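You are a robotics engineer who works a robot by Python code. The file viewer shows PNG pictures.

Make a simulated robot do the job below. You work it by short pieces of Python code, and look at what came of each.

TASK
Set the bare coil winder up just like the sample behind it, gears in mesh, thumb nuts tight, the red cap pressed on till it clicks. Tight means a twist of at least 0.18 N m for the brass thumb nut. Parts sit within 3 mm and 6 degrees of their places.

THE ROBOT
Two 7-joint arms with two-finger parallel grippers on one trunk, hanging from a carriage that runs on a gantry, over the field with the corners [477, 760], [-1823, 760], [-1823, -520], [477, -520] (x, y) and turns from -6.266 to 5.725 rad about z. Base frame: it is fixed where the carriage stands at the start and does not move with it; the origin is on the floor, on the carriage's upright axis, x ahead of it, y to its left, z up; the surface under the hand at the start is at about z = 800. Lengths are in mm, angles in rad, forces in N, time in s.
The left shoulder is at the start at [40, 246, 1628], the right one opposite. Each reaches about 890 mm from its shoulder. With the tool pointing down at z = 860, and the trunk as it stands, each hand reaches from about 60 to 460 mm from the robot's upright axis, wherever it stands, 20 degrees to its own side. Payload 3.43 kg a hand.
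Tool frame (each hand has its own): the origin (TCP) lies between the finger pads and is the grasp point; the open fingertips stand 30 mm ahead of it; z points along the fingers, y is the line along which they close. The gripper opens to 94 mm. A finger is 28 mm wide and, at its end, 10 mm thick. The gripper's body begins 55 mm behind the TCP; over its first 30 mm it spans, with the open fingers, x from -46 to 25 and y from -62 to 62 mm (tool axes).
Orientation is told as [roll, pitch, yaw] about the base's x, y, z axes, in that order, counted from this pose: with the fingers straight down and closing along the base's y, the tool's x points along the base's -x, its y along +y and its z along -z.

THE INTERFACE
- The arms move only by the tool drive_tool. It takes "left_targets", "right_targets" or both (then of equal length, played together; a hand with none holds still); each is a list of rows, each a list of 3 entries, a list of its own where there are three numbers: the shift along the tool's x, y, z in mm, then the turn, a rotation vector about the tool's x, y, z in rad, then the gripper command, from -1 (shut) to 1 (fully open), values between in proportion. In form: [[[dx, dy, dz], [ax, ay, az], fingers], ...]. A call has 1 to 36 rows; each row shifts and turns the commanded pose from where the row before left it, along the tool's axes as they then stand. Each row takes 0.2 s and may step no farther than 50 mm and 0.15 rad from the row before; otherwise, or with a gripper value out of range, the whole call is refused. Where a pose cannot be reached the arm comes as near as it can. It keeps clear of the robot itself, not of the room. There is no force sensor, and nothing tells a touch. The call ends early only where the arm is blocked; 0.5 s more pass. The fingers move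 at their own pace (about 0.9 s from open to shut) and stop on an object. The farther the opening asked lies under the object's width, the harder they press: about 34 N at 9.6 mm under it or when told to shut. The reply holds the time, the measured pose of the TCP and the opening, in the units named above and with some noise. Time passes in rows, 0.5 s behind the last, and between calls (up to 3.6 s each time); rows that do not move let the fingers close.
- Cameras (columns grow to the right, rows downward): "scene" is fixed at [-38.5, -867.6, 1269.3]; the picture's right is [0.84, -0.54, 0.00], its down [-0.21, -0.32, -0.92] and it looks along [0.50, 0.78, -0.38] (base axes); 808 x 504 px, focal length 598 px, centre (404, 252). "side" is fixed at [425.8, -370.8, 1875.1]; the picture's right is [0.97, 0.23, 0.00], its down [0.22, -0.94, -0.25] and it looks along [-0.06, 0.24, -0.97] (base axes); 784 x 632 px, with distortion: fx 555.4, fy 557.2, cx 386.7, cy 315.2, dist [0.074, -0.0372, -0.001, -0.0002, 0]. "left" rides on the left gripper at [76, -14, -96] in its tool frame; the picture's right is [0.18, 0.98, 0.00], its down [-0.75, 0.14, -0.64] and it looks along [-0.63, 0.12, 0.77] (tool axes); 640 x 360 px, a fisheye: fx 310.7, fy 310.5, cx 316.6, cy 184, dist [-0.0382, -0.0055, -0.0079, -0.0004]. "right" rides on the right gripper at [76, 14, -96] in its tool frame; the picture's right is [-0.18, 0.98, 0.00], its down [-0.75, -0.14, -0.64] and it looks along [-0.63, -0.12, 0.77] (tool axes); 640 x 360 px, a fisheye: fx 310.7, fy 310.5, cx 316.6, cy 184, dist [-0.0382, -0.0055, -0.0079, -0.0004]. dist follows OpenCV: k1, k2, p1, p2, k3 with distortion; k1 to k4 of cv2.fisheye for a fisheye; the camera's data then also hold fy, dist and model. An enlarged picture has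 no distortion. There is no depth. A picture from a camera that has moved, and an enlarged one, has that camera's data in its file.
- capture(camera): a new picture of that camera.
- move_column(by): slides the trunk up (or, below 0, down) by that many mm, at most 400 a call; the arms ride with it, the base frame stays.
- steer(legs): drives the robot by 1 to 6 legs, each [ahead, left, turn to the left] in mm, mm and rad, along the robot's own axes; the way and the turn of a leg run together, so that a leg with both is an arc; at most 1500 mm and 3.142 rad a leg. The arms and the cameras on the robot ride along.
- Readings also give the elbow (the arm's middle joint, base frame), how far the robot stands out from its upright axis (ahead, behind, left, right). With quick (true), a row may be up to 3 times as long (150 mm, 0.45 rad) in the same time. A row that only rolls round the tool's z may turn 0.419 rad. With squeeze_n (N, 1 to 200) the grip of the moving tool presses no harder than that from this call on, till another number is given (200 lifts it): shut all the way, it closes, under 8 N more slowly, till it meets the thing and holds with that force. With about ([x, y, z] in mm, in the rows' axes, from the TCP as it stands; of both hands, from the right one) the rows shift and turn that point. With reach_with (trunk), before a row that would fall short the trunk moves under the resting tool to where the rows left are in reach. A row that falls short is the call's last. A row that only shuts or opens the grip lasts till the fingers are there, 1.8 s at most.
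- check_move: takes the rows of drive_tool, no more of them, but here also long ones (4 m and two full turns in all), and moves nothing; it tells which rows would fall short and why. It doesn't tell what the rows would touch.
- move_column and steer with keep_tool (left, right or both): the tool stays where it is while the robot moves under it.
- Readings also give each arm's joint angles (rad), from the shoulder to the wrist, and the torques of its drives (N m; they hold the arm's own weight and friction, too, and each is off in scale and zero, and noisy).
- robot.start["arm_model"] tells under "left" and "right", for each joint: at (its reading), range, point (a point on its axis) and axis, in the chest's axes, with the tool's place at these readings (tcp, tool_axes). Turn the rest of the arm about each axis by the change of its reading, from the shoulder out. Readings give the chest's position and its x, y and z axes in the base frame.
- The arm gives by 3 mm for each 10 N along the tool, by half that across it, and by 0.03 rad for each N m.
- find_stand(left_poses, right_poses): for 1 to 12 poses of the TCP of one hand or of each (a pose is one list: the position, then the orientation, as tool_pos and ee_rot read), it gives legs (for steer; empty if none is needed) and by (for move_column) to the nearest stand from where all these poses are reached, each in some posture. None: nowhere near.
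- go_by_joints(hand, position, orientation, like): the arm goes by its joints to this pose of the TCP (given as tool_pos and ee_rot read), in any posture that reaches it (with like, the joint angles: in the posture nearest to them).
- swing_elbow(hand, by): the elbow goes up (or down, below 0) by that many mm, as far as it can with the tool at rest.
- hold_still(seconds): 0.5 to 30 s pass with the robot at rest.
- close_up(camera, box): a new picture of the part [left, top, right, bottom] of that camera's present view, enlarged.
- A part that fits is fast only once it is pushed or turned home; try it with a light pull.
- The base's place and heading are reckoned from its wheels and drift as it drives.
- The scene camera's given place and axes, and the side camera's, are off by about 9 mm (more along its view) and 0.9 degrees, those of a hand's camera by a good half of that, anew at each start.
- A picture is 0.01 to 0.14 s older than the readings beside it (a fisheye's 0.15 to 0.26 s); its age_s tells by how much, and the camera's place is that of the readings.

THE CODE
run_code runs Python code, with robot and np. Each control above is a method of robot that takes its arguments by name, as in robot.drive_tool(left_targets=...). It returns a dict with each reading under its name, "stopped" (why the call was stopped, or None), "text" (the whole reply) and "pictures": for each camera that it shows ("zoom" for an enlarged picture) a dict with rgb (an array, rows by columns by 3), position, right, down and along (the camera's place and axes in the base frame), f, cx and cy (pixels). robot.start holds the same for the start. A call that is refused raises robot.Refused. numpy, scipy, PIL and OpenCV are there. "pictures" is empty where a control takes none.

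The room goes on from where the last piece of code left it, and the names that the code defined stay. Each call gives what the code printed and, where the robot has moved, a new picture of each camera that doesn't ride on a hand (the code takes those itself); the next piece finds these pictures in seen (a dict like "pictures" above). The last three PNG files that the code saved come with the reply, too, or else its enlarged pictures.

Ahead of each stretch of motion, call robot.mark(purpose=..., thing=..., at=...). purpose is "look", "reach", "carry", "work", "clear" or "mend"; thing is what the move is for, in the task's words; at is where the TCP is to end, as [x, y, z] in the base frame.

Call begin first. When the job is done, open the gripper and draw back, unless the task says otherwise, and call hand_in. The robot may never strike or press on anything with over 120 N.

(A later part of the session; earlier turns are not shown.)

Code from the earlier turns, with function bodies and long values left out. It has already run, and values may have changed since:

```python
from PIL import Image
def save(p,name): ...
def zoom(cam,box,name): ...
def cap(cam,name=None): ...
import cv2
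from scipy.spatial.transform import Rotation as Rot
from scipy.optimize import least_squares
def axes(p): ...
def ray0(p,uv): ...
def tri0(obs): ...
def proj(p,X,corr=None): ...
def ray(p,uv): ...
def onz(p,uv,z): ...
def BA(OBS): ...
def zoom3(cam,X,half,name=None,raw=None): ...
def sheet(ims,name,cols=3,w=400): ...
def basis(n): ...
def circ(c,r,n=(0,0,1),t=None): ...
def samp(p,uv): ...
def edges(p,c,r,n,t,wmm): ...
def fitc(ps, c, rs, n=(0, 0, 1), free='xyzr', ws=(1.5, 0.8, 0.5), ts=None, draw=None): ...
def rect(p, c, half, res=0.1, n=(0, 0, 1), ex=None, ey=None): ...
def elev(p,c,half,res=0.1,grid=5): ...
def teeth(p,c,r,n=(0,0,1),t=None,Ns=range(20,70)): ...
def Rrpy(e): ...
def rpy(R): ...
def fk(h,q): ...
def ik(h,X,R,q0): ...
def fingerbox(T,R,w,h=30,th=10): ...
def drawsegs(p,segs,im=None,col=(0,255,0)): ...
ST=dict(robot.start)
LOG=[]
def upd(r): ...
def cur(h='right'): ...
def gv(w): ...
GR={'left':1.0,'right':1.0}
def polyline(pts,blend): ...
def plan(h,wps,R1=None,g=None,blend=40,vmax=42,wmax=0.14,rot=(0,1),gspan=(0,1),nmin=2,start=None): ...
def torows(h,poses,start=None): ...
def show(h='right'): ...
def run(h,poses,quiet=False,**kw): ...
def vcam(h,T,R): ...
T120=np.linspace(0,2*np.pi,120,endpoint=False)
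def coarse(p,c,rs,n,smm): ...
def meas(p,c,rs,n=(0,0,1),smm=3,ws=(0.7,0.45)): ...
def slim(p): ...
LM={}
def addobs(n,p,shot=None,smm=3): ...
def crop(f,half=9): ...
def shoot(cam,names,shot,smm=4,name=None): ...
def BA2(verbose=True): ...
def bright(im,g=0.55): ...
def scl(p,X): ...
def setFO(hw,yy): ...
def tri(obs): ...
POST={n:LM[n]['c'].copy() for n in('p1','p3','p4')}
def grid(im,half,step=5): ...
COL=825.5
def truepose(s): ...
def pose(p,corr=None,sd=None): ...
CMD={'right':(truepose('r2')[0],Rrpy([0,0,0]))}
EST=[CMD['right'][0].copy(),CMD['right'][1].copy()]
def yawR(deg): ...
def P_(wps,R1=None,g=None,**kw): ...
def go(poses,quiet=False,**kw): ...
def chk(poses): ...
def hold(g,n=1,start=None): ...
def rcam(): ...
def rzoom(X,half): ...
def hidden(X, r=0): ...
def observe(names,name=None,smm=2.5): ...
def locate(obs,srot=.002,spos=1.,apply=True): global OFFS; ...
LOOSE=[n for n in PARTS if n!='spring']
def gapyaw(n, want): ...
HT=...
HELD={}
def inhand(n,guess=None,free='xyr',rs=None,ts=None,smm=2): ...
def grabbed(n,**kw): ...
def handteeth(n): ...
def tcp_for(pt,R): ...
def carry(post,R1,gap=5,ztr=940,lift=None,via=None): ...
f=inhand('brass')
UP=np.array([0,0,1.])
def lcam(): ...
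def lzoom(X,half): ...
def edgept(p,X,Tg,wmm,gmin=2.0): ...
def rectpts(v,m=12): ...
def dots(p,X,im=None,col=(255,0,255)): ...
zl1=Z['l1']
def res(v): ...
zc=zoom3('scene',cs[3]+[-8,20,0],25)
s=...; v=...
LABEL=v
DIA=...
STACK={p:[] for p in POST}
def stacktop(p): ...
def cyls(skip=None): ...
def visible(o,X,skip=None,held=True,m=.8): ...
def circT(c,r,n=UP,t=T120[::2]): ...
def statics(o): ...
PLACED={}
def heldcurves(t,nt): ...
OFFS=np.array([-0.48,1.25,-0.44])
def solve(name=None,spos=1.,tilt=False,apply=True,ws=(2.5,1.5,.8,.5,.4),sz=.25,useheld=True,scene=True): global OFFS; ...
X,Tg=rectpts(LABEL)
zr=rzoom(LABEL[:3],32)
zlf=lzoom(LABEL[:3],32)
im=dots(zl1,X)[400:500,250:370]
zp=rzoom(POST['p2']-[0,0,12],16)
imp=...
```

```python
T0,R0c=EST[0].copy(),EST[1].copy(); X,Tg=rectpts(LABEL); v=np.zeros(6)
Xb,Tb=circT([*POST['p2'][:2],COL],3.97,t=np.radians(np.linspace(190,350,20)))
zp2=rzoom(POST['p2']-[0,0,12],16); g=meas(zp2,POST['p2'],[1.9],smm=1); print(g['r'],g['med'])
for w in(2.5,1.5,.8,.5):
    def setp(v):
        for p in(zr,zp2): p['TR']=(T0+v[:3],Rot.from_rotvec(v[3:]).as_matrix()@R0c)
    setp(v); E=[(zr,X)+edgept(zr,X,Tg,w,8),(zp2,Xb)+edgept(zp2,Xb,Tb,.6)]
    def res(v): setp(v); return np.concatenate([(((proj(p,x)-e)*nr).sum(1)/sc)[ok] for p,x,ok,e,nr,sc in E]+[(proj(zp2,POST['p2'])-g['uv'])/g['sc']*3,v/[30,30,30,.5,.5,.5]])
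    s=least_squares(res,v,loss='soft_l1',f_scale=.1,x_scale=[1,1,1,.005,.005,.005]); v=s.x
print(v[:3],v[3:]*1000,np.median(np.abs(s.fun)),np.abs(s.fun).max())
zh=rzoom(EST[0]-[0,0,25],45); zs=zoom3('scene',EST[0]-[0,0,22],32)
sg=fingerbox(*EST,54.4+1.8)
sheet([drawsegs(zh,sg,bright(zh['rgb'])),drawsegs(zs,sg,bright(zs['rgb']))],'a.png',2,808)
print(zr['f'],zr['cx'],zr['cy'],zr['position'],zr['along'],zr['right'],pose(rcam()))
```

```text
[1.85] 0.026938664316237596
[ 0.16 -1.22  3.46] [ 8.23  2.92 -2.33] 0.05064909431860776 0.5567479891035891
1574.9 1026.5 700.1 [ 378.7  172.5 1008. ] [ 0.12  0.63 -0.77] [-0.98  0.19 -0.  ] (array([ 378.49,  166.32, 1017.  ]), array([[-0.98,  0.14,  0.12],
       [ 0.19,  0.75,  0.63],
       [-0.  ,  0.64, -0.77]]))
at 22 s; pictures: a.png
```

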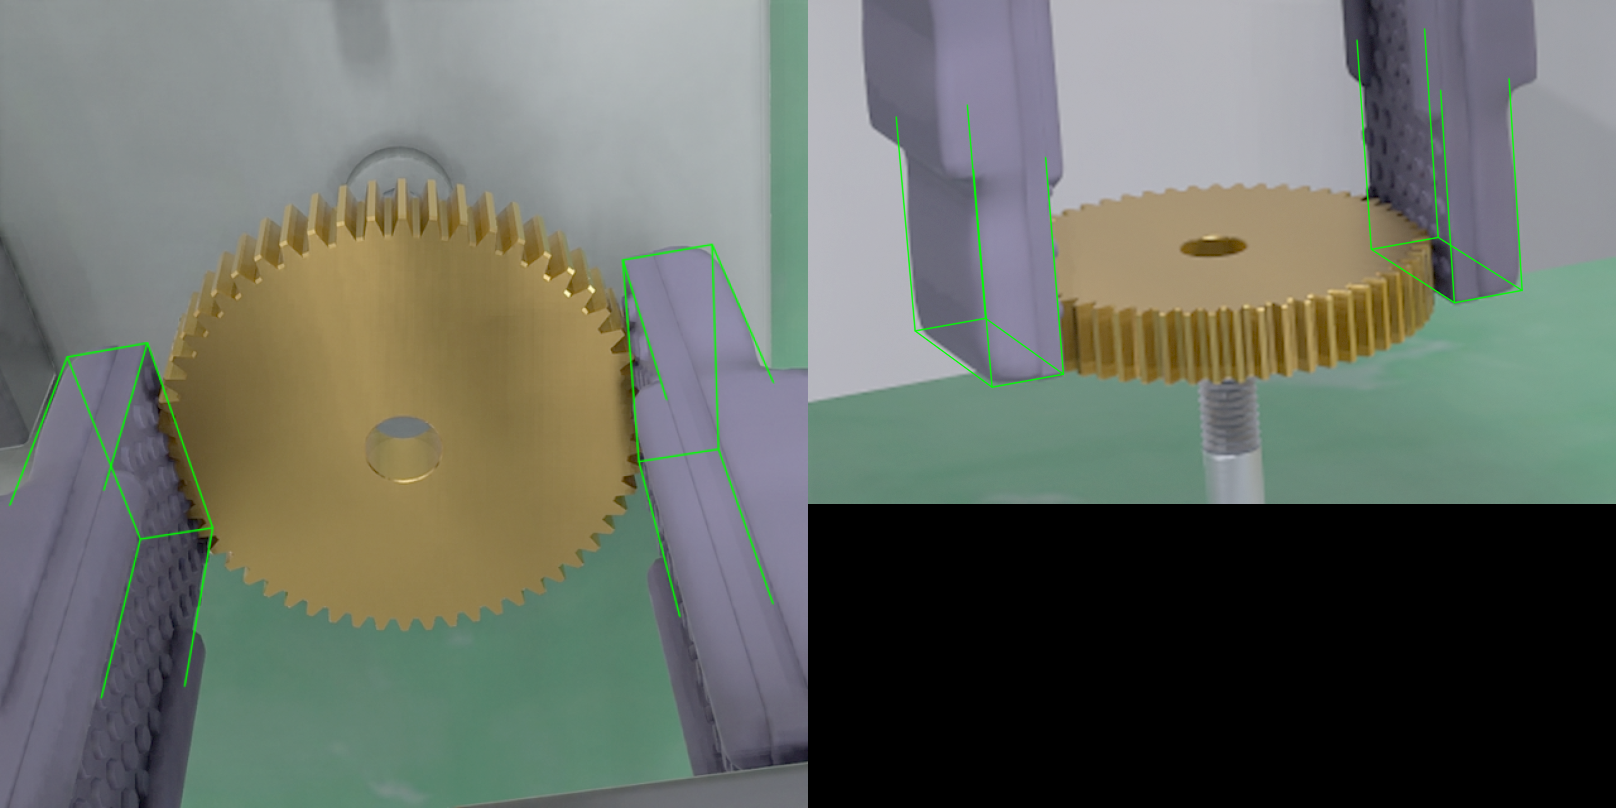

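```python
print(zr['age_s'])
upd(robot.hold_still(seconds=0.5))
d=solve('a.png'); print(handteeth('brass')[0])
```

```text
0.237
   right r [4.65] med 0.039 118;   scene r [4.46] med 0.031 120;
solve dT [-0.49 -1.34  0.37] sd [0.13 0.17 0.19] rot vs cmd mrad [-0.95 -3.06 -0.94] {'label': (48, 48, 0.06), 'shaftp2': (24, 24, 0.02)} [-0.   -0.   -0.01 -0.01]
  in hand [-0.98 -0.05 21.36] bottom - tip of p1 [-0.93 -1.18  4.78]
[(np.float64(2.74), np.float64(8.0)), (np.float64(2.45), np.float64(0.5)), (np.float64(-0.43), np.float64(2.7))]
at 23 s; pictures: scene, side, a.png
```

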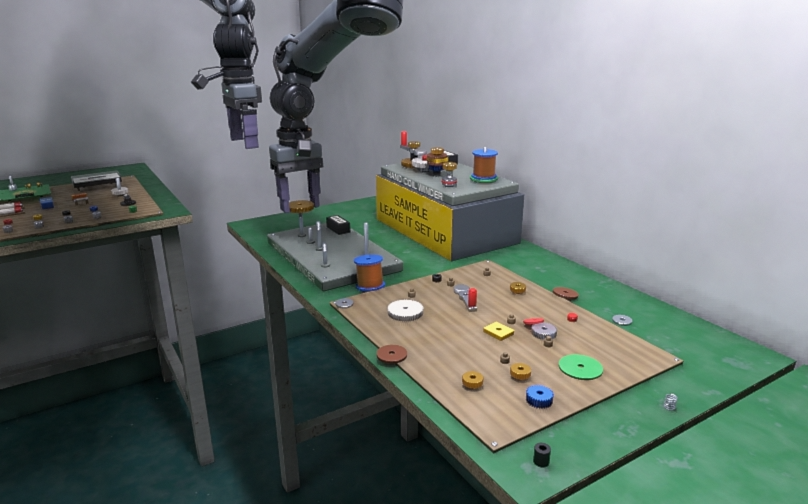

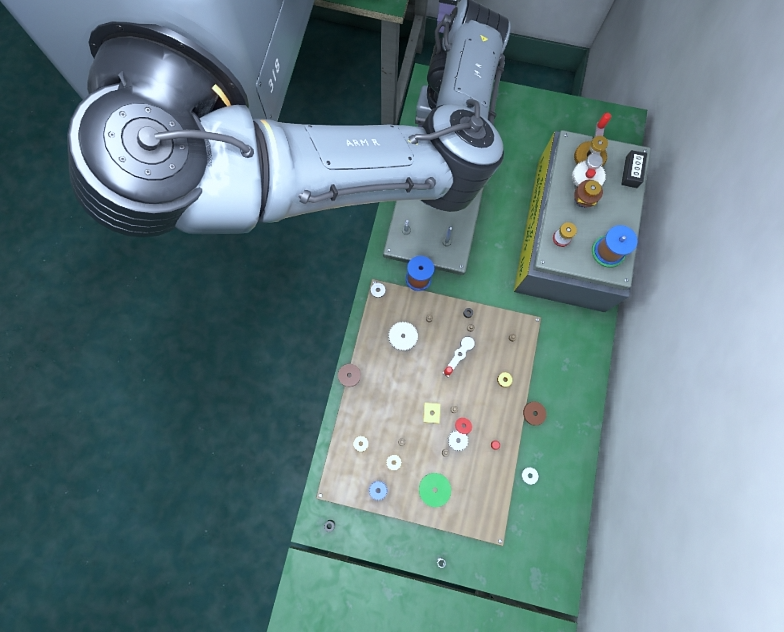

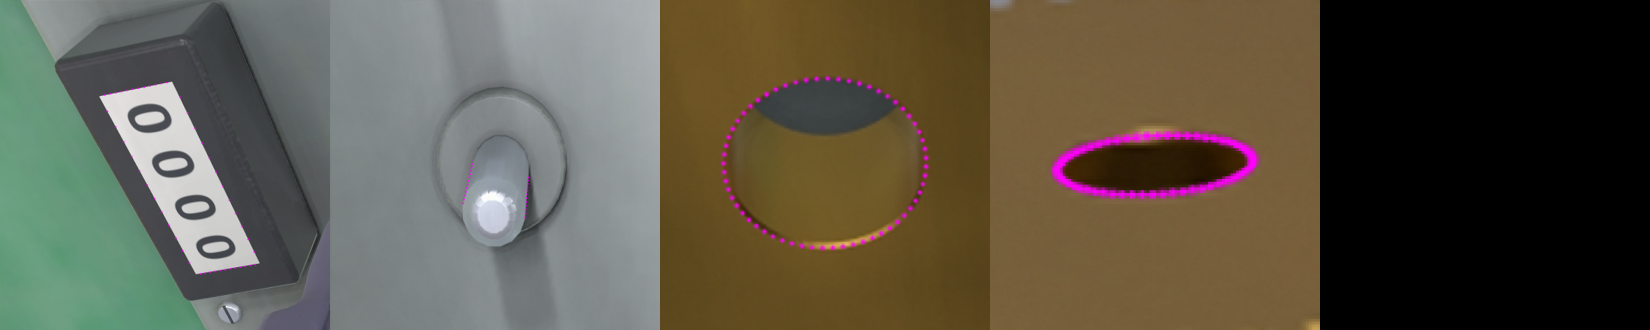

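```python
def settle(ps,n=2): return ps+[ps[-1]]*n
def over(post,dz,R=None):
    # TCP that puts the held part's underside on the post's axis, dz above its tip
    R=EST[1] if R is None else R; nw=R@HELD.get('n',np.array([0,0,-1.]))
    return POST[post]+[0,0,dz]+nw*HT[HELD['name']]-R@HELD['t']
HELD['post']='p1'
go(settle(P_([over('p1',1.0)],nmin=2)))
d=solve()
```

```text
rows 4 t 23.9 est [393.63 247.99 908.85] read-est [ 1.37  1.51 -0.05] rot mrad [-1.   -3.   -0.79] w 54.4 
  q [1.045, -0.412, -1.96, 1.108, -1.21, -0.358, 1.553] tau [13.39, -8.34, 7.2, 3.12, -0.13, 0.0, -0.05] chest z 1436.7 elbow [420.7, -13.5, 1276.4]
   right r [4.5] med 0.025 118;   scene r [4.45] med 0.037 120;
solve dT [0.49 0.43 0.21] sd [0.12 0.16 0.19] rot vs cmd mrad [-0.81 -3.34 -0.78] {'label': (48, 48, 0.07), 'shaftp2': (24, 24, 0.02)} [-0.02 -0.01 -0.01 -0.03]
  in hand [-0.92  0.02 21.48] bottom - tip of p1 [0.43 0.38 1.08]
at 24 s; pictures: scene, side, 221_zoom.png, 222_zoom.png, 223_zoom.png
```

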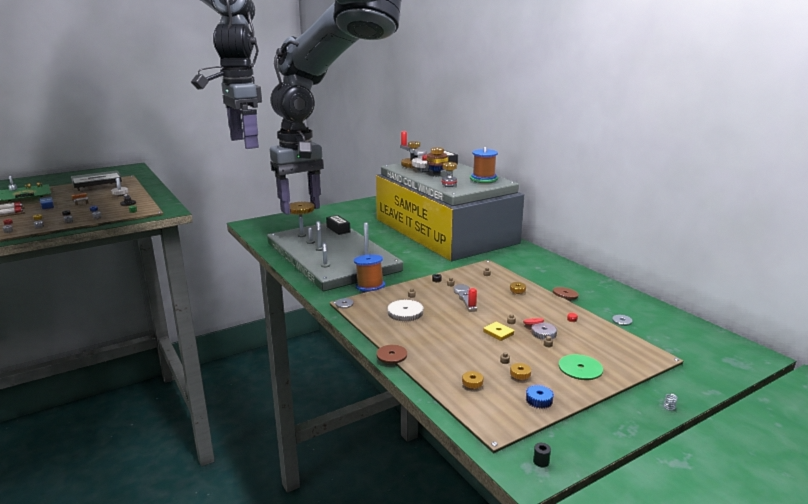

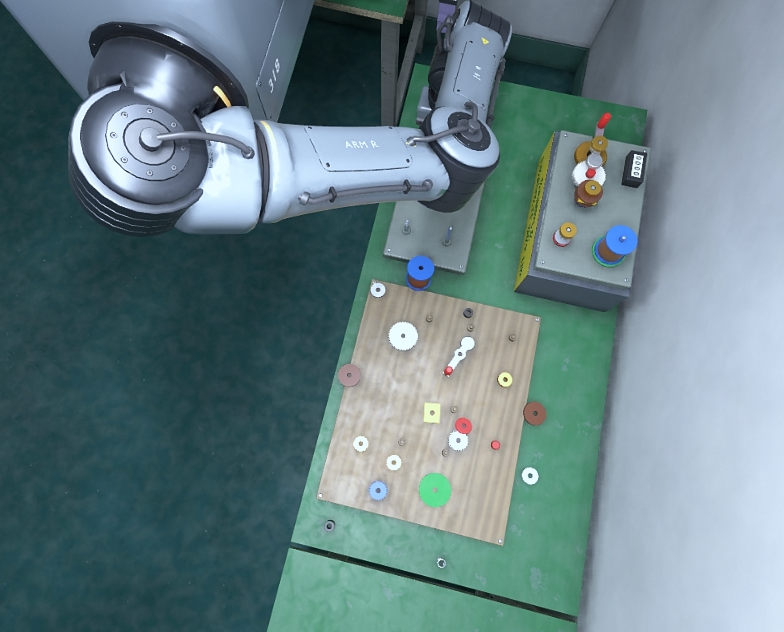

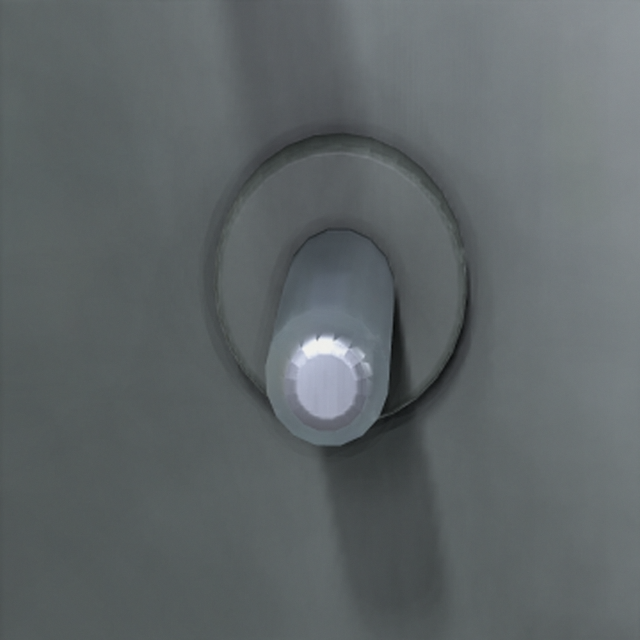

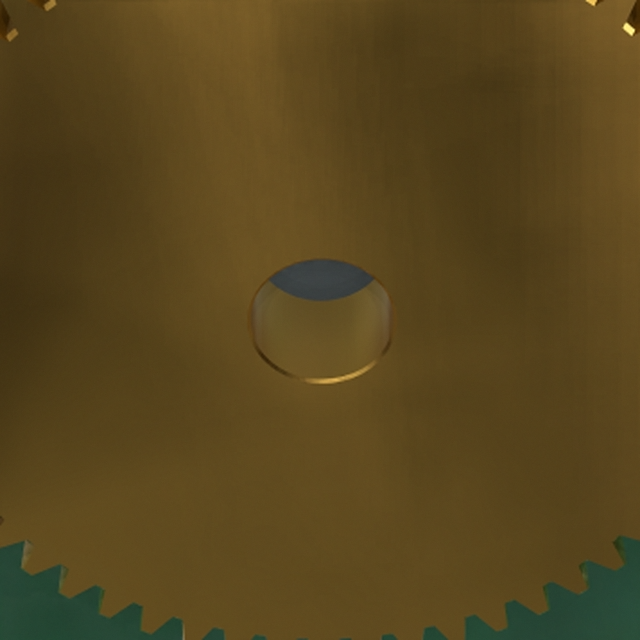

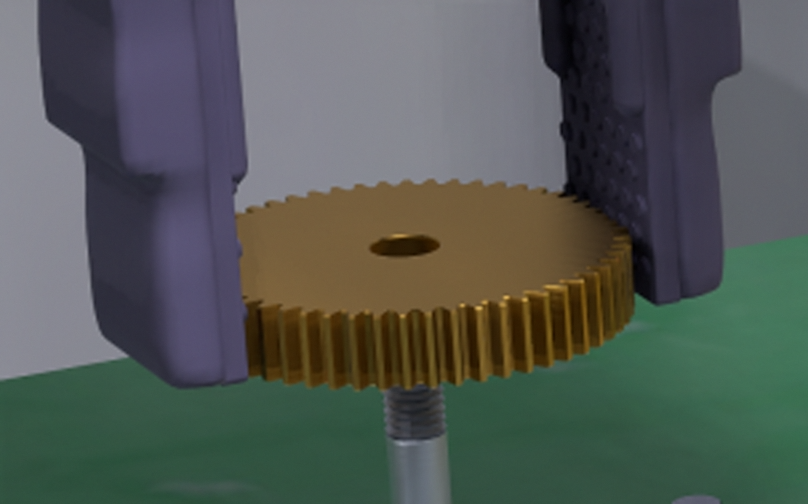

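```python
def down(post,dz_end,gain=.7,first=4,R=None,vmax=12):
    a=over(post,0); cur_=EST[0]; xy=cur_[:2]+gain*(a[:2]-cur_[:2]); R1=CMD['right'][1] if R is None else R
    z0=cur_[2]; zs_=[]
    if z0>a[2]+1.5: zs_.append(a[2]+.7)
    zs_+=[z for z in(a[2]-1.3,a[2]-first) if z<z0-.5 and z>a[2]+dz_end+1]
    ps=[(np.r_[xy,z]-OFFS,R1,GR['right']) for z in zs_]
    st=(ps[-1][0],R1) if ps else CMD['right']
    return ps+P_([np.r_[xy,a[2]+dz_end]],R1,start=st,vmax=vmax)
def seatdz(post): return stacktop(post)-POST[post][2]
go(settle(down('p1',seatdz('p1')+0.2)))
d=solve(); print('seat',seatdz('p1'))
zs=zoom3('scene',[*POST['p1'][:2],845],35,'a.png')
```

```text
rows 12 t 25.4 est [393.81 248.17 857.19] read-est [ 0.89  0.93 25.91] rot mrad [-4.   -2.99 -2.79] w 54.4 
  q [0.958, -0.412, -1.944, 1.016, -1.18, -0.419, 1.454] tau [12.08, -10.56, 6.68, 4.26, 0.01, 0.45, -0.06] chest z 1438.2 elbow [408.7, -15.3, 1256.6]
   right r [4.42] med 0.091 114;   scene r [5.86] med 0.071 53;
solve dT [ 3.25 -1.29  2.29] sd [0.12 0.24 0.25] rot vs cmd mrad [-3.98 -2.81 -3.44] {'label': (9, 48, 0.58), 'shaftp1': (3, 18, 0.09), 'topp1': (0, 30, None), 'shaftp2': (9, 24, 0.49)} [-0.16 -0.01 -0.16  0.07]
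  in hand [-0.69  0.02 21.07] bottom - tip of p1 [  3.35  -1.5  -48.09]
seat -50.99167447433024
at 25 s; pictures: scene, side, a.png
```

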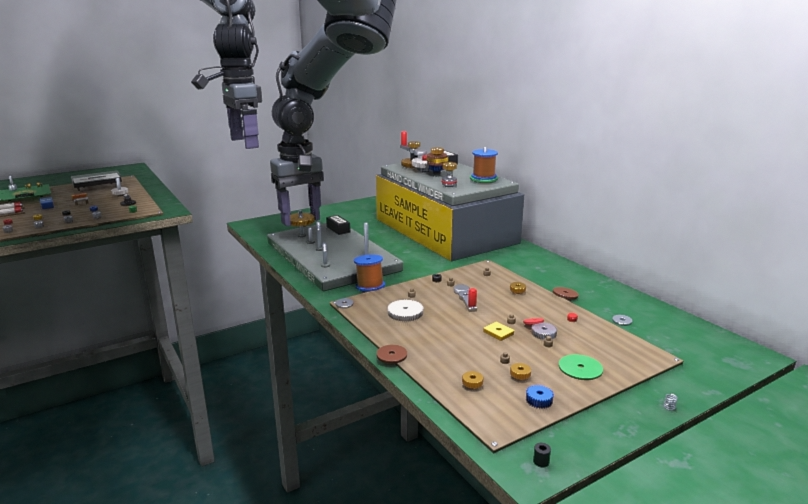

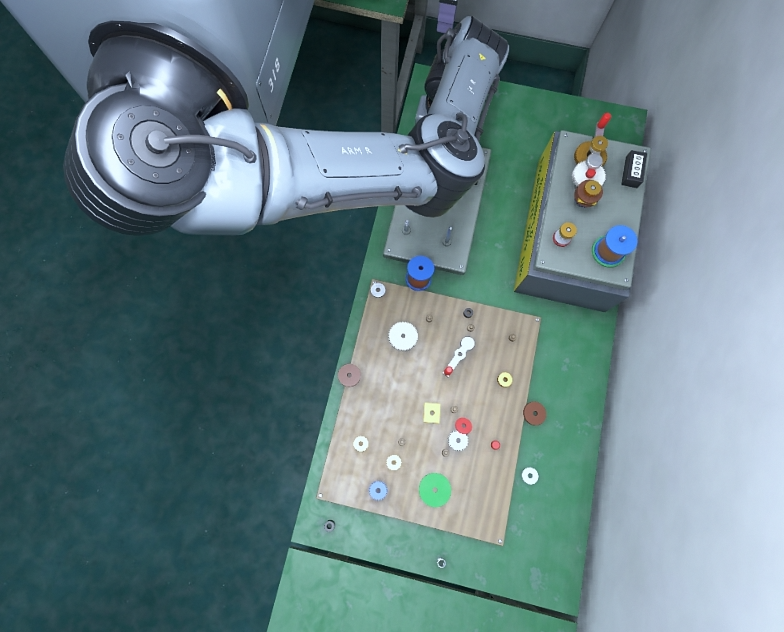

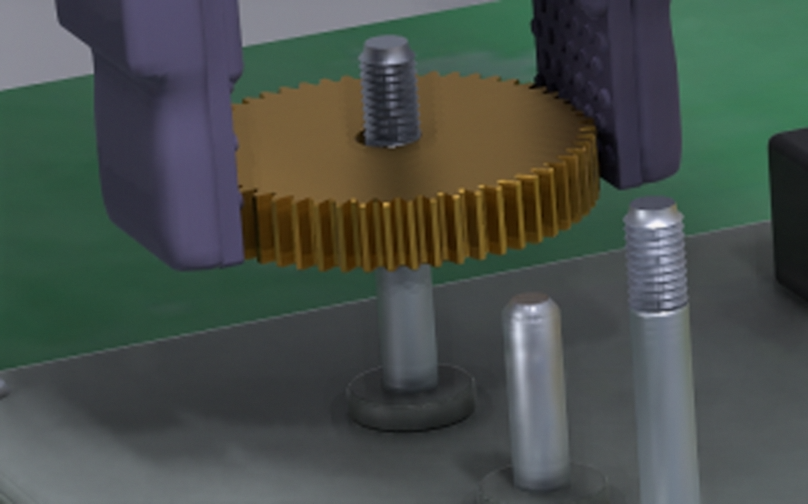

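```python
print(LOG[-1]['text']); print(LOG[-1].keys())
save(dict(rgb=np.zeros((8,8,3),np.uint8)),'a.png')
```

```text
time_s: 25.4
left_tool_pos: [359.2, 467.3, 1009.9]
left_ee_rot: [0.0, -0.001, 0.0]
left_grip_width: 93.9
left_joint angles: [0.859, 1.578, -1.536, 2.281, -1.021, -0.417, 2.155]
left_joint torques: [3.97, 5.87, 4.7, 3.69, 0.03, -0.02, -0.2]
left_elbow: [192.0, 651.4, 1422.0]
right_tool_pos: [394.7, 249.1, 883.1]
right_ee_rot: [-0.003, 0.004, 1.568]
right_grip_width: 54.4
right_joint angles: [0.958, -0.412, -1.944, 1.016, -1.18, -0.419, 1.454]
right_joint torques: [12.08, -10.56, 6.68, 4.26, 0.01, 0.45, -0.06]
right_elbow: [408.7, -15.3, 1256.6]
right hand out of reach, approached as far as the arm can: row 6 (row 6: the arm would meet the robot's body; short by 4.0 mm and 0.0 rad)
right joints allow a turn about the tool's z of: [0.873, -4.363]
trunk travel left (down, up): [-591.0, 190.0]
robot x, y, heading: [128.1, 71.6, -0.004]
stands out: [358.0, 94.0, 656.0, 322.0]
chest position: [130.2, 67.8, 1438.2]
chest axes: [[1.0, 0.0, 0.0002], [0.0, 1.0, -0.0002], [-0.0002, 0.0002, 1.0]]
dict_keys(['stopped', 'text', 'time_s', 'left_tool_pos', 'left_ee_rot', 'left_grip_width', 'left_joint angles', 'left_joint torques', 'left_elbow', 'right_tool_pos', 'right_ee_rot', 'right_grip_width', 'right_joint angles', 'right_joint torques', 'right_elbow', 'right hand out of reach, approached as far as the arm can', "right joints allow a turn about the tool's z of", 'trunk travel left (down, up)', 'robot x, y, heading', 'stands out', 'chest position', 'chest axes'])
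at 25 s; pictures: a.png
```

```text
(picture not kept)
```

```python
def upd(r):
    for k,v in r.items():
        if k not in('pictures',): ST[k]=v
    LOG.append({k:v for k,v in r.items() if k!='pictures'})
    bad=[l for l in r['text'].split('\n') if 'out of reach' in l or 'blocked' in l or 'short' in l]
    r['bad']=bool(r.get('stopped')) or bool(bad)
    if r['bad']: print('!!!! STOPPED:',r.get('stopped'),bad)
    return r
class Halt(Exception): pass
def go(poses,quiet=False,**kw):
    rows=torows('right',poses,CMD['right'])
    for i in range(0,len(rows),36):
        r=upd(robot.drive_tool(right_targets=rows[i:i+36],**kw))
        if r['bad']: print(r['text']); raise Halt()
    CMD['right']=(np.array(poses[-1][0]),np.array(poses[-1][1])); GR['right']=float(poses[-1][2]); EST[:]=[CMD['right'][0]+OFFS,CMD['right'][1].copy()]
    if not quiet:
        print('rows',len(rows),'t',ST['time_s'],'est',EST[0],'read-est',cur()[0]-EST[0],'rot',1000*Rot.from_matrix(cur()[1]@EST[1].T).as_rotvec(),'w',ST['right_grip_width'],'\n  q',ST['right_joint angles'],'tau',ST['right_joint torques'],'chest z',ST['chest position'][2])
    return r
def blank(): Image.fromarray(np.zeros((8,8,3),np.uint8)).save('a.png')
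OFFS=np.array([-1.1,0.0,0.0]); CMD['right']=(np.array([393.8,248.2,883.0])-OFFS,yawR(90)); HELD['t']=np.array([-0.92,0,21.45])
d=solve('a.png'); print(seatdz('p1')-d[2])
```

```text
right r [4.45] med 0.083 116;   scene r [4.65] med 0.077 120;
solve dT [0.45 2.39 0.43] sd [0.11 0.19 0.25] rot vs cmd mrad [-3.97 -3.74 -1.55] {'label': (12, 48, 0.02), 'topp1': (26, 30, 0.24), 'shaftp2': (24, 24, 0.12)} [ 0.04  0.    0.05 -0.04]
  in hand [-1.1   0.13 21.67] bottom - tip of p1 [  0.46   2.62 -24.73]
-26.26157324901419
at 25 s; pictures: a.png
```

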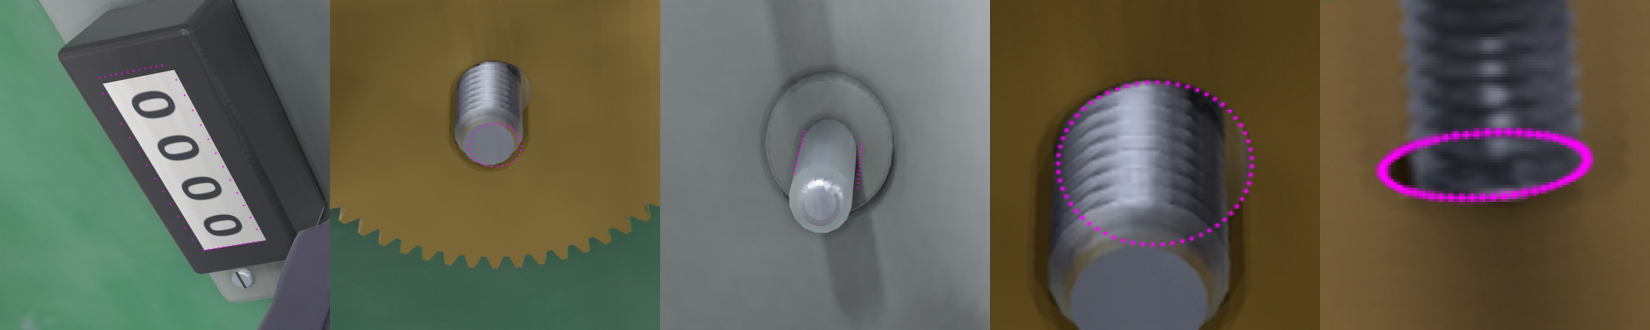

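```python
r=upd(robot.move_column(by=-26)); print(r['text'])
OFFS=np.array([-1.1,0.0,0.0]); CMD['right']=(np.array([393.8,248.2,857.0])-OFFS,yawR(90)); HELD['t']=np.array([-0.92,0,21.45])
zs=zoom3('scene',[*POST['p1'][:2],840],32)
im=dots(zs,np.vstack([circ([*POST['p1'][:2],COL+10],28.8),circ([*POST['p1'][:2],COL],28.8)[60:],circ([*POST['p1'][:2],COL+10],4.6)[::3]]),bright(zs['rgb']))
save(dict(rgb=im),'a.png')
```

```text
time_s: 26.3
left_tool_pos: [359.8, 467.6, 986.0]
left_ee_rot: [0.0, -0.001, 0.0]
left_grip_width: 93.9
left_joint angles: [0.714, 1.58, -1.388, 2.285, -1.025, -0.415, 2.159]
left_joint torques: [4.65, 6.3, 4.64, 3.72, -0.04, -0.04, -0.22]
left_elbow: [192.0, 656.1, 1392.9]
right_tool_pos: [394.2, 248.9, 858.4]
right_ee_rot: [-0.003, 0.003, 1.569]
right_grip_width: 54.4
right_joint angles: [0.96, -0.41, -1.944, 1.019, -1.182, -0.419, 1.456]
right_joint torques: [11.56, -10.87, 6.8, 4.01, 0.16, 0.51, -0.11]
right_elbow: [408.7, -18.0, 1230.9]
trunk travel left (down, up): [-565.0, 216.0]
robot x, y, heading: [128.0, 71.6, -0.004]
stands out: [358.0, 94.0, 656.0, 322.0]
chest position: [129.9, 69.2, 1410.9]
chest axes: [[1.0, 0.0, 0.0002], [0.0, 1.0, -0.0002], [-0.0002, 0.0002, 1.0]]
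at 26 s; pictures: scene, side, a.png
```

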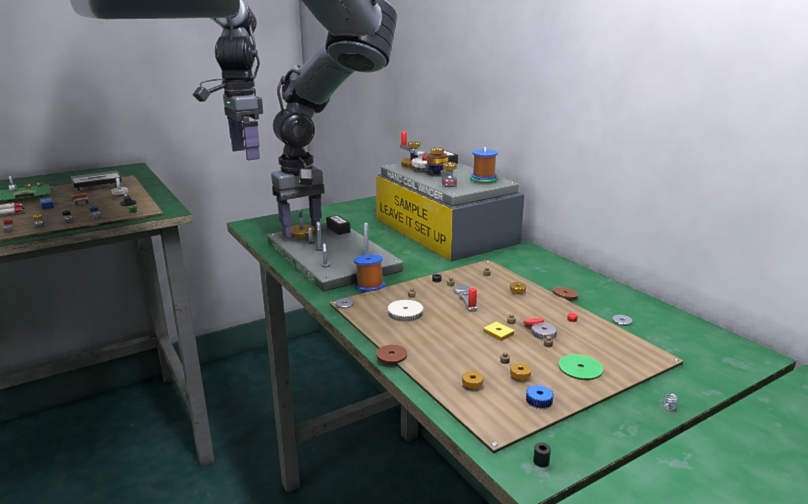

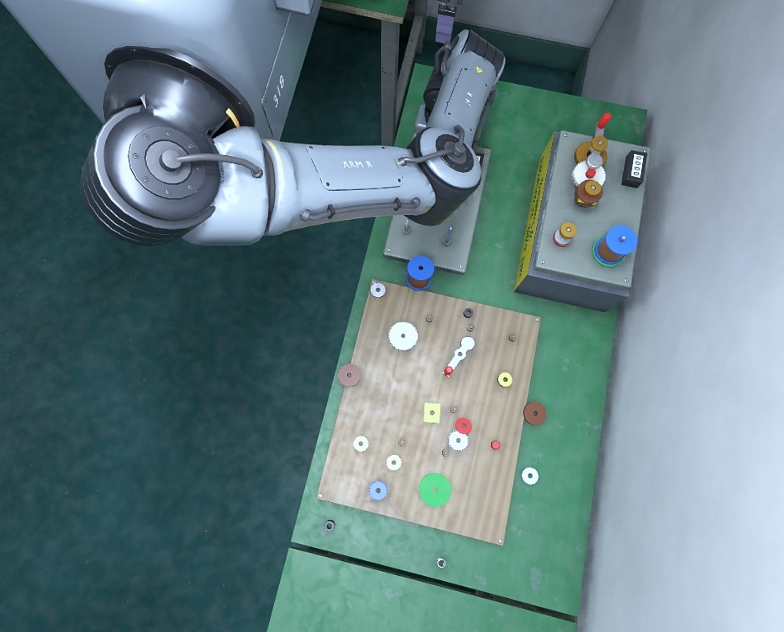

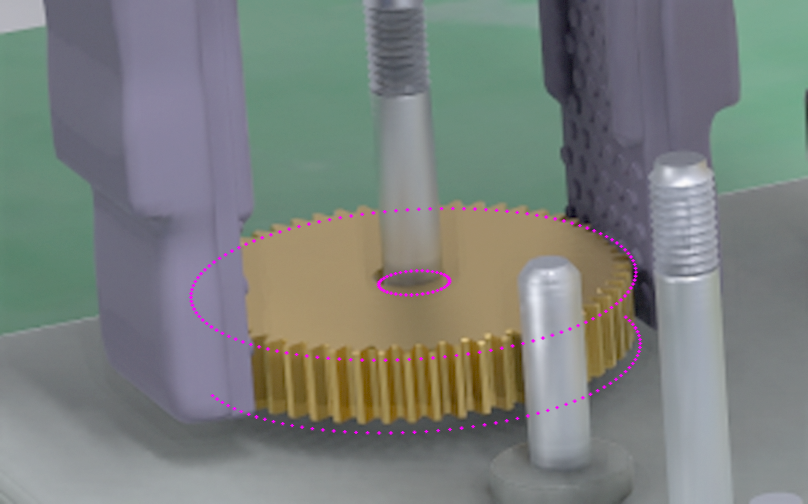

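```python
def release(w,ztop,n_open=2):
    X=EST[0]; ps=hold(w,n_open); g0=GR['right']; GR['right']=gv(w)
    ps+=P_([[X[0],X[1],ztop]]); GR['right']=g0; return ps
def placed(post):
    STACK[post].append(HELD['name']); PLACED[HELD['name']]=dict(post=post); HELD.clear()
robot.mark(purpose='clear',thing='brass gear',at=[394,248,935])
go(release(70,935)); placed('p1')
zs=zoom3('scene',[*POST['p1'][:2],840],32)
im=dots(zs,np.vstack([circ([*POST['p1'][:2],COL+10],28.8),circ([*POST['p1'][:2],COL],28.8)[60:],circ([*POST['p1'][:2],COL+10],4.6)[::3]]),bright(zs['rgb']))
save(dict(rgb=im),'a.png')
robot.mark(purpose='reach',thing='stand with room for the arm at the coil winder',at=[394,248,935])
r=upd(robot.steer(legs=[[-50,29,0.45]],keep_tool='right')); print(r['text'])
```

```text
rows 6 t 28.5 est [394.25 250.59 935.  ] read-est [1.05 1.01 0.4 ] rot [-3.   -3.   -1.79] w 69.6 
  q [1.07, -0.377, -1.799, 1.227, -1.379, -0.429, 1.618] tau [13.01, -7.7, 6.95, 2.99, -0.03, 0.13, -0.11] chest z 1410.9
time_s: 33.0
left_tool_pos: [105.8, 545.1, 985.2]
left_ee_rot: [0.001, 0.001, 0.453]
left_grip_width: 93.9
left_joint angles: [0.714, 1.58, -1.388, 2.285, -1.023, -0.415, 2.157]
left_joint torques: [4.57, 6.11, 4.62, 3.64, -0.04, -0.01, -0.11]
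left_elbow: [-125.0, 638.7, 1393.2]
right_tool_pos: [393.1, 253.5, 934.5]
right_ee_rot: [0.003, 0.001, 1.576]
right_grip_width: 69.6
right_joint angles: [1.112, 0.159, -1.688, 1.58, -1.379, -0.452, 1.852]
right_joint torques: [17.77, -2.33, 7.67, 3.74, -0.12, 0.08, -0.06]
right_elbow: [500.7, -7.4, 1258.8]
trunk travel left (down, up): [-564.0, 217.0]
robot x, y, heading: [75.4, 86.2, 0.457]
stands out: [453.0, 94.0, 656.0, 331.0]
chest position: [74.0, 85.4, 1412.4]
chest axes: [[0.8985, 0.4389, -0.0001], [-0.4389, 0.8985, -0.0001], [0.0, 0.0001, 1.0]]
at 33 s; pictures: scene, side, a.png
```

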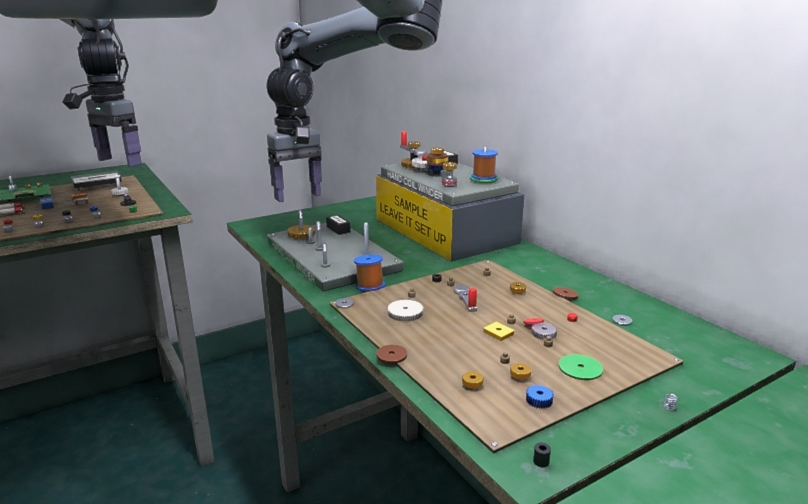

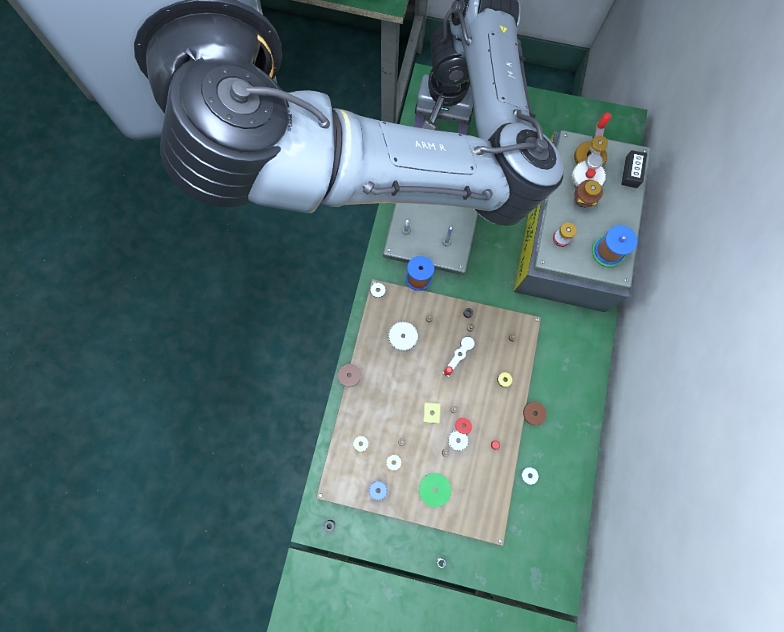

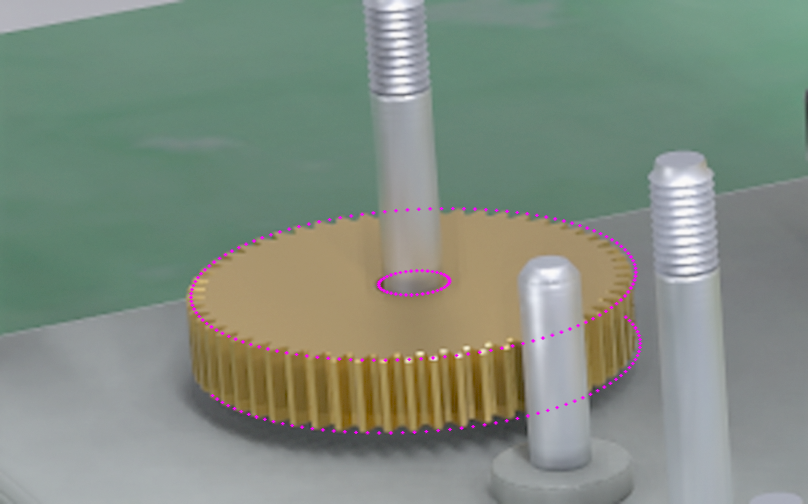

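```python
import inspect
YOFF=0.0
_cur=cur
def cur(h='right'):
    X,R=np.array(ST[h+'_tool_pos'],float),Rrpy(ST[h+'_ee_rot']); return X,Rot.from_rotvec([0,0,YOFF]).as_matrix()@R
# free 6-dof solve on the winder's fixed features
def resync(name=None):
    global OFFS,YOFF
    T0,R0c=cur(); EST[:]=[T0,R0c]; o=pose(rcam())[0]; items=[]
    for k,(X,Tg,sk) in statics(o).items():
        uv=proj(rcam(),X); ok=visible(o,X,sk,m=2)&(uv[:,0]>55)&(uv[:,0]<585)&(uv[:,1]>5)&(uv[:,1]<300)
        if ok.sum()>=8:
            X,Tg=X[ok],Tg[ok]; cc=(X.max(0)+X.min(0))/2; items.append([k,rzoom(cc,np.linalg.norm(X-cc,axis=1).max()+9),X,Tg])
    top=[it for it in items if it[0].startswith('top')][0]; cc=POST[top[0][3:]]; g=meas(top[1],cc,[2.97],smm=6); print(g['c']-cc,g['r'])
    v=np.r_[cc-g['c'],0,0,0]; pr=np.array([5,5,1,.0012,.0012,.01])
    def geo(v):
        TR=(T0+v[:3],Rot.from_rotvec(v[3:]).as_matrix()@R0c)
        for it in items: it[1]['TR']=TR
        return TR
    for w in(2,1,.6,.4):
        geo(v); E=[edgept(p,X,Tg,w if k=='label' else min(w,.7)) for k,p,X,Tg in items]
        def parts(v): geo(v); return [(((proj(it[1],it[2])-e)*nr).sum(1)/sc)[ok] for it,(ok,e,nr,sc) in zip(items,E)]
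        s=least_squares(lambda v:np.concatenate([r/.2 for r in parts(v)]+[v/pr]),v,x_scale=pr,loss='soft_l1'); v=s.x
    print(v[:3],v[3:]*1000,{it[0]:(len(r),round(float(np.median(np.abs(r))),2)) for it,r in zip(items,parts(v))})
    if name: sheet([dots(it[1],it[2],bright(it[1]['rgb'],.7)) for it in items],name,5,330)
    return v,geo(v)
v,TR=resync('a.png'); print(TR[0],rpy(TR[1])*1000)
```

```text
[0.55 0.19 0.  ] [2.96]
[-0.54 -0.51  0.54] [ 0.2   1.06 -2.12] {'label': (48, 0.14), 'shaftp1': (24, 0.11), 'topp1': (30, 0.04), 'shaftp2': (24, 0.05)}
[392.56 252.99 935.04] [   4.06    0.79 1573.89]
at 33 s; pictures: a.png
```

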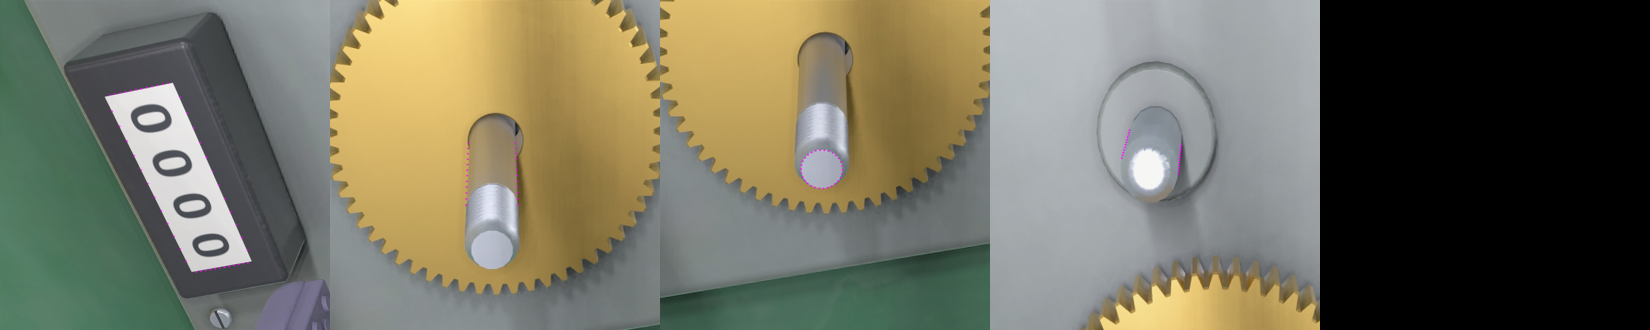

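```python
OFFS=np.zeros(3); CMD['right']=(TR[0].copy(),Rrpy([0,0,1.574])); EST[:]=[TR[0].copy(),CMD['right'][1].copy()]
def locate(obs,srot=.0015,spos=1.5,apply=True):
    global OFFS
    T0,R0c=CMD['right'][0]+OFFS,cur()[1]
    def res(v):
        TR=(T0+v[:3],Rot.from_rotvec(v[3:]).as_matrix()@R0c); r=[]
        for n,p,uv,sc,X in obs: p['TR']=TR; r+=list((proj(p,X)-uv)/sc/.06)
        return np.r_[r,v[:3]/spos,v[3:]/srot]
    s=least_squares(res,np.zeros(6),loss='soft_l1',x_scale=[1,1,1,.002,.002,.002]); v=s.x; res(v)
    sd=np.sqrt(np.diag(np.linalg.inv(s.jac.T@s.jac))); R=Rot.from_rotvec(v[3:]).as_matrix()@R0c
    print('locate: dT',v[:3],'dR(read)',1000*v[3:],'vs cmd',1000*Rot.from_matrix(R@CMD['right'][1].T).as_rotvec(),'sd',sd[:3],{o[0]:round(float(np.linalg.norm(s.fun[2*i:2*i+2])*.06),2) for i,o in enumerate(obs)})
    if apply: OFFS=OFFS+v[:3]; EST[:]=[T0+v[:3],R]; print('  true',EST[0],'OFFS',OFFS)
    return v
def grasp_tcp(n,R,clear):
    l=LM[n]; return l['c']-l['n']*(HT[n]-clear)-R@np.array([0,0,30.])
def reach(n,R,w,clear,label,hover=14,ztr=935,via=None,rot=(.1,.85),up=None):
    g=grasp_tcp(n,R,clear); ax=-R[:,2]; X=EST[0]
    wp=([[X[0],X[1],up]] if up else [])+(via or [])+[g+ax*(ztr-g[2])/ax[2],g+ax*hover]
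    robot.mark(purpose='reach',thing=label,at=g.tolist())
    return P_(wp,R,w,rot=rot,blend=45,gspan=(.1,.6))
Rg=yawR(105)
go(settle(reach('washA',Rg,44,0.5,'steel washer',ztr=930)))
obs=observe(LOOSE,'a.png',smm=4); v=locate(obs,spos=3)
zs=zoom3('scene',LM['washA']['c']+[0,0,5],28); save(dict(rgb=drawsegs(zs,fingerbox(*EST,ST['right_grip_width']+1.8),bright(zs['rgb']))),'b.png')
```

```text
rows 15 t 36.7 est [342.05 -52.81 849.86] read-est [ 1.15 -1.49 -2.06] rot [-2.71  2.38 -0.6 ] w 44.0 
  q [0.979, 0.915, -2.154, 2.089, -0.689, -0.78, 1.103] tau [8.59, 3.75, 2.95, 5.83, -0.13, 0.06, -0.07] chest z 1413.1
locate: dT [ 0.79 -1.37 -1.67] dR(read) [-0.06 -0.59  1.3 ] vs cmd [-2.77  1.79  0.7 ] sd [0.09 0.18 0.27] {'spS': 0.01, 'washA': 0.01}
  true [342.84 -54.18 848.19] OFFS [ 0.79 -1.37 -1.67]
at 37 s; pictures: scene, side, a.png, b.png
```

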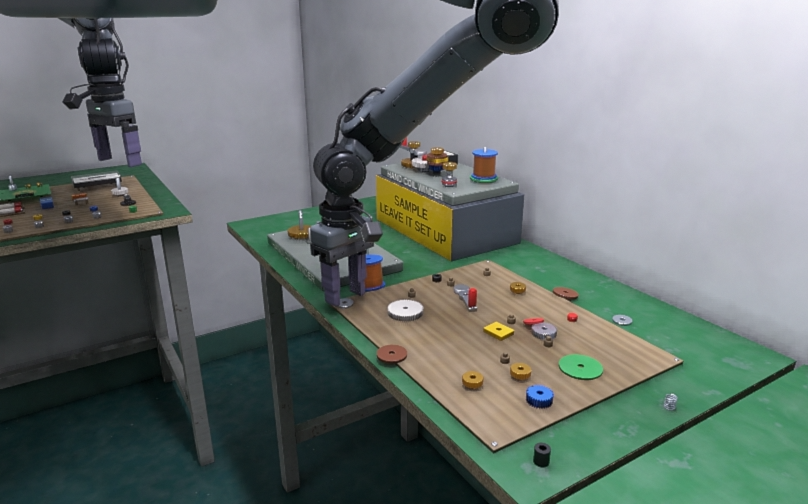

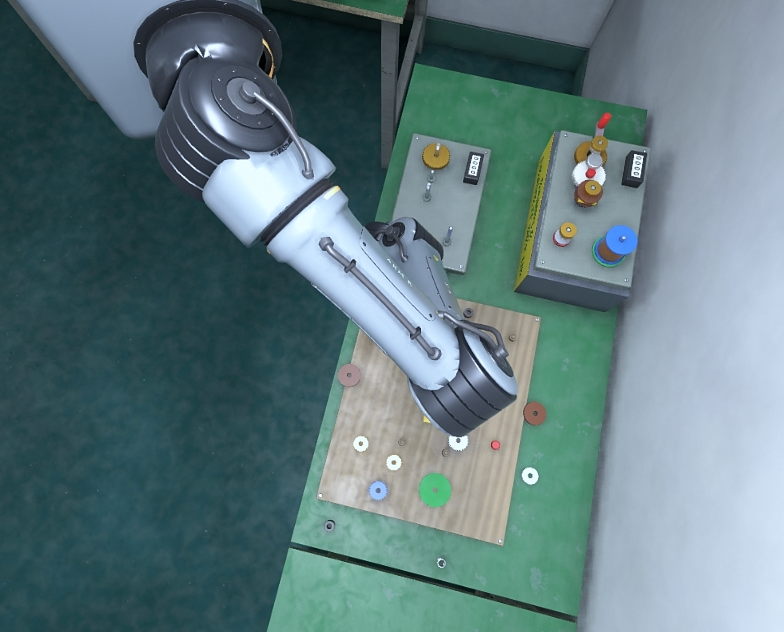

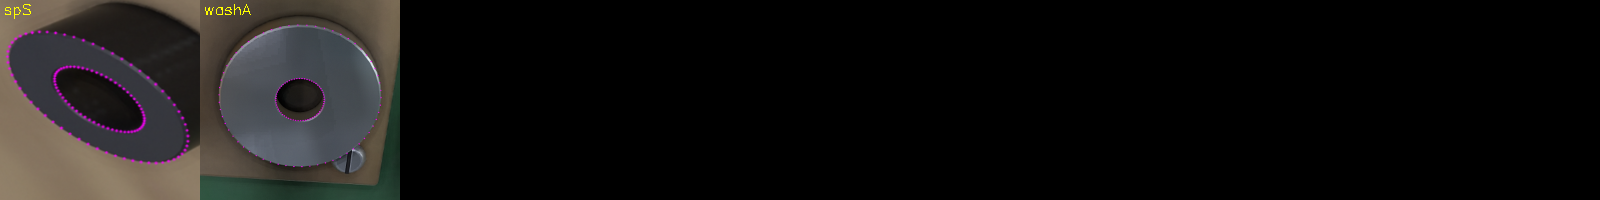

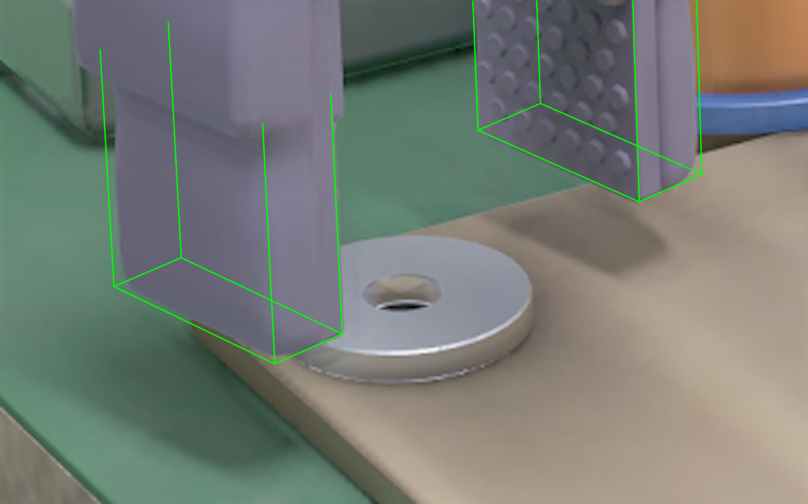

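```python
def grasp(n,R,clear,N):
    g=grasp_tcp(n,R,clear); ps=P_([g],R,nmin=3); ps+=[ps[-1]]; ps+=hold(0,1,start=ps[-1][:2])
    return go(ps,squeeze_n=N)
grasp('washA',Rg,0.5,10)
f=grabbed('washA')
zs=zoom3('scene',LM['washA']['c']+[0,0,2],22); 
sheet([drawsegs(zs,fingerbox(*EST,ST['right_grip_width']+1.8),bright(zs['rgb'])),f['ims'][0]],'a.png',2,600)
```

```text
rows 5 t 39.1 est [342.05 -52.81 835.86] read-est [0.05 0.91 2.44] rot [-2.71  2.38  1.4 ] w 29.4 
  q [0.956, 0.899, -2.155, 2.056, -0.658, -0.778, 1.08] tau [8.26, 3.45, 3.09, 5.79, -0.2, -0.07, -0.02] chest z 1413.1
spL fail attempt to get argmax of an empty sequence
locate: dT [0. 0. 0.] dR(read) [0. 0. 0.] vs cmd [-2.71  2.38  1.4 ] sd [0.4 0.4 0.4] {}
  true [342.05 -52.81 835.86] OFFS [ 0.79 -1.37 -1.67]
in hand washA [ 1.16  0.26 26.5 ] r [14.75  4.41] n [-0. -0. -1.] med 0.019 232
at 39 s; pictures: scene, side, a.png
```

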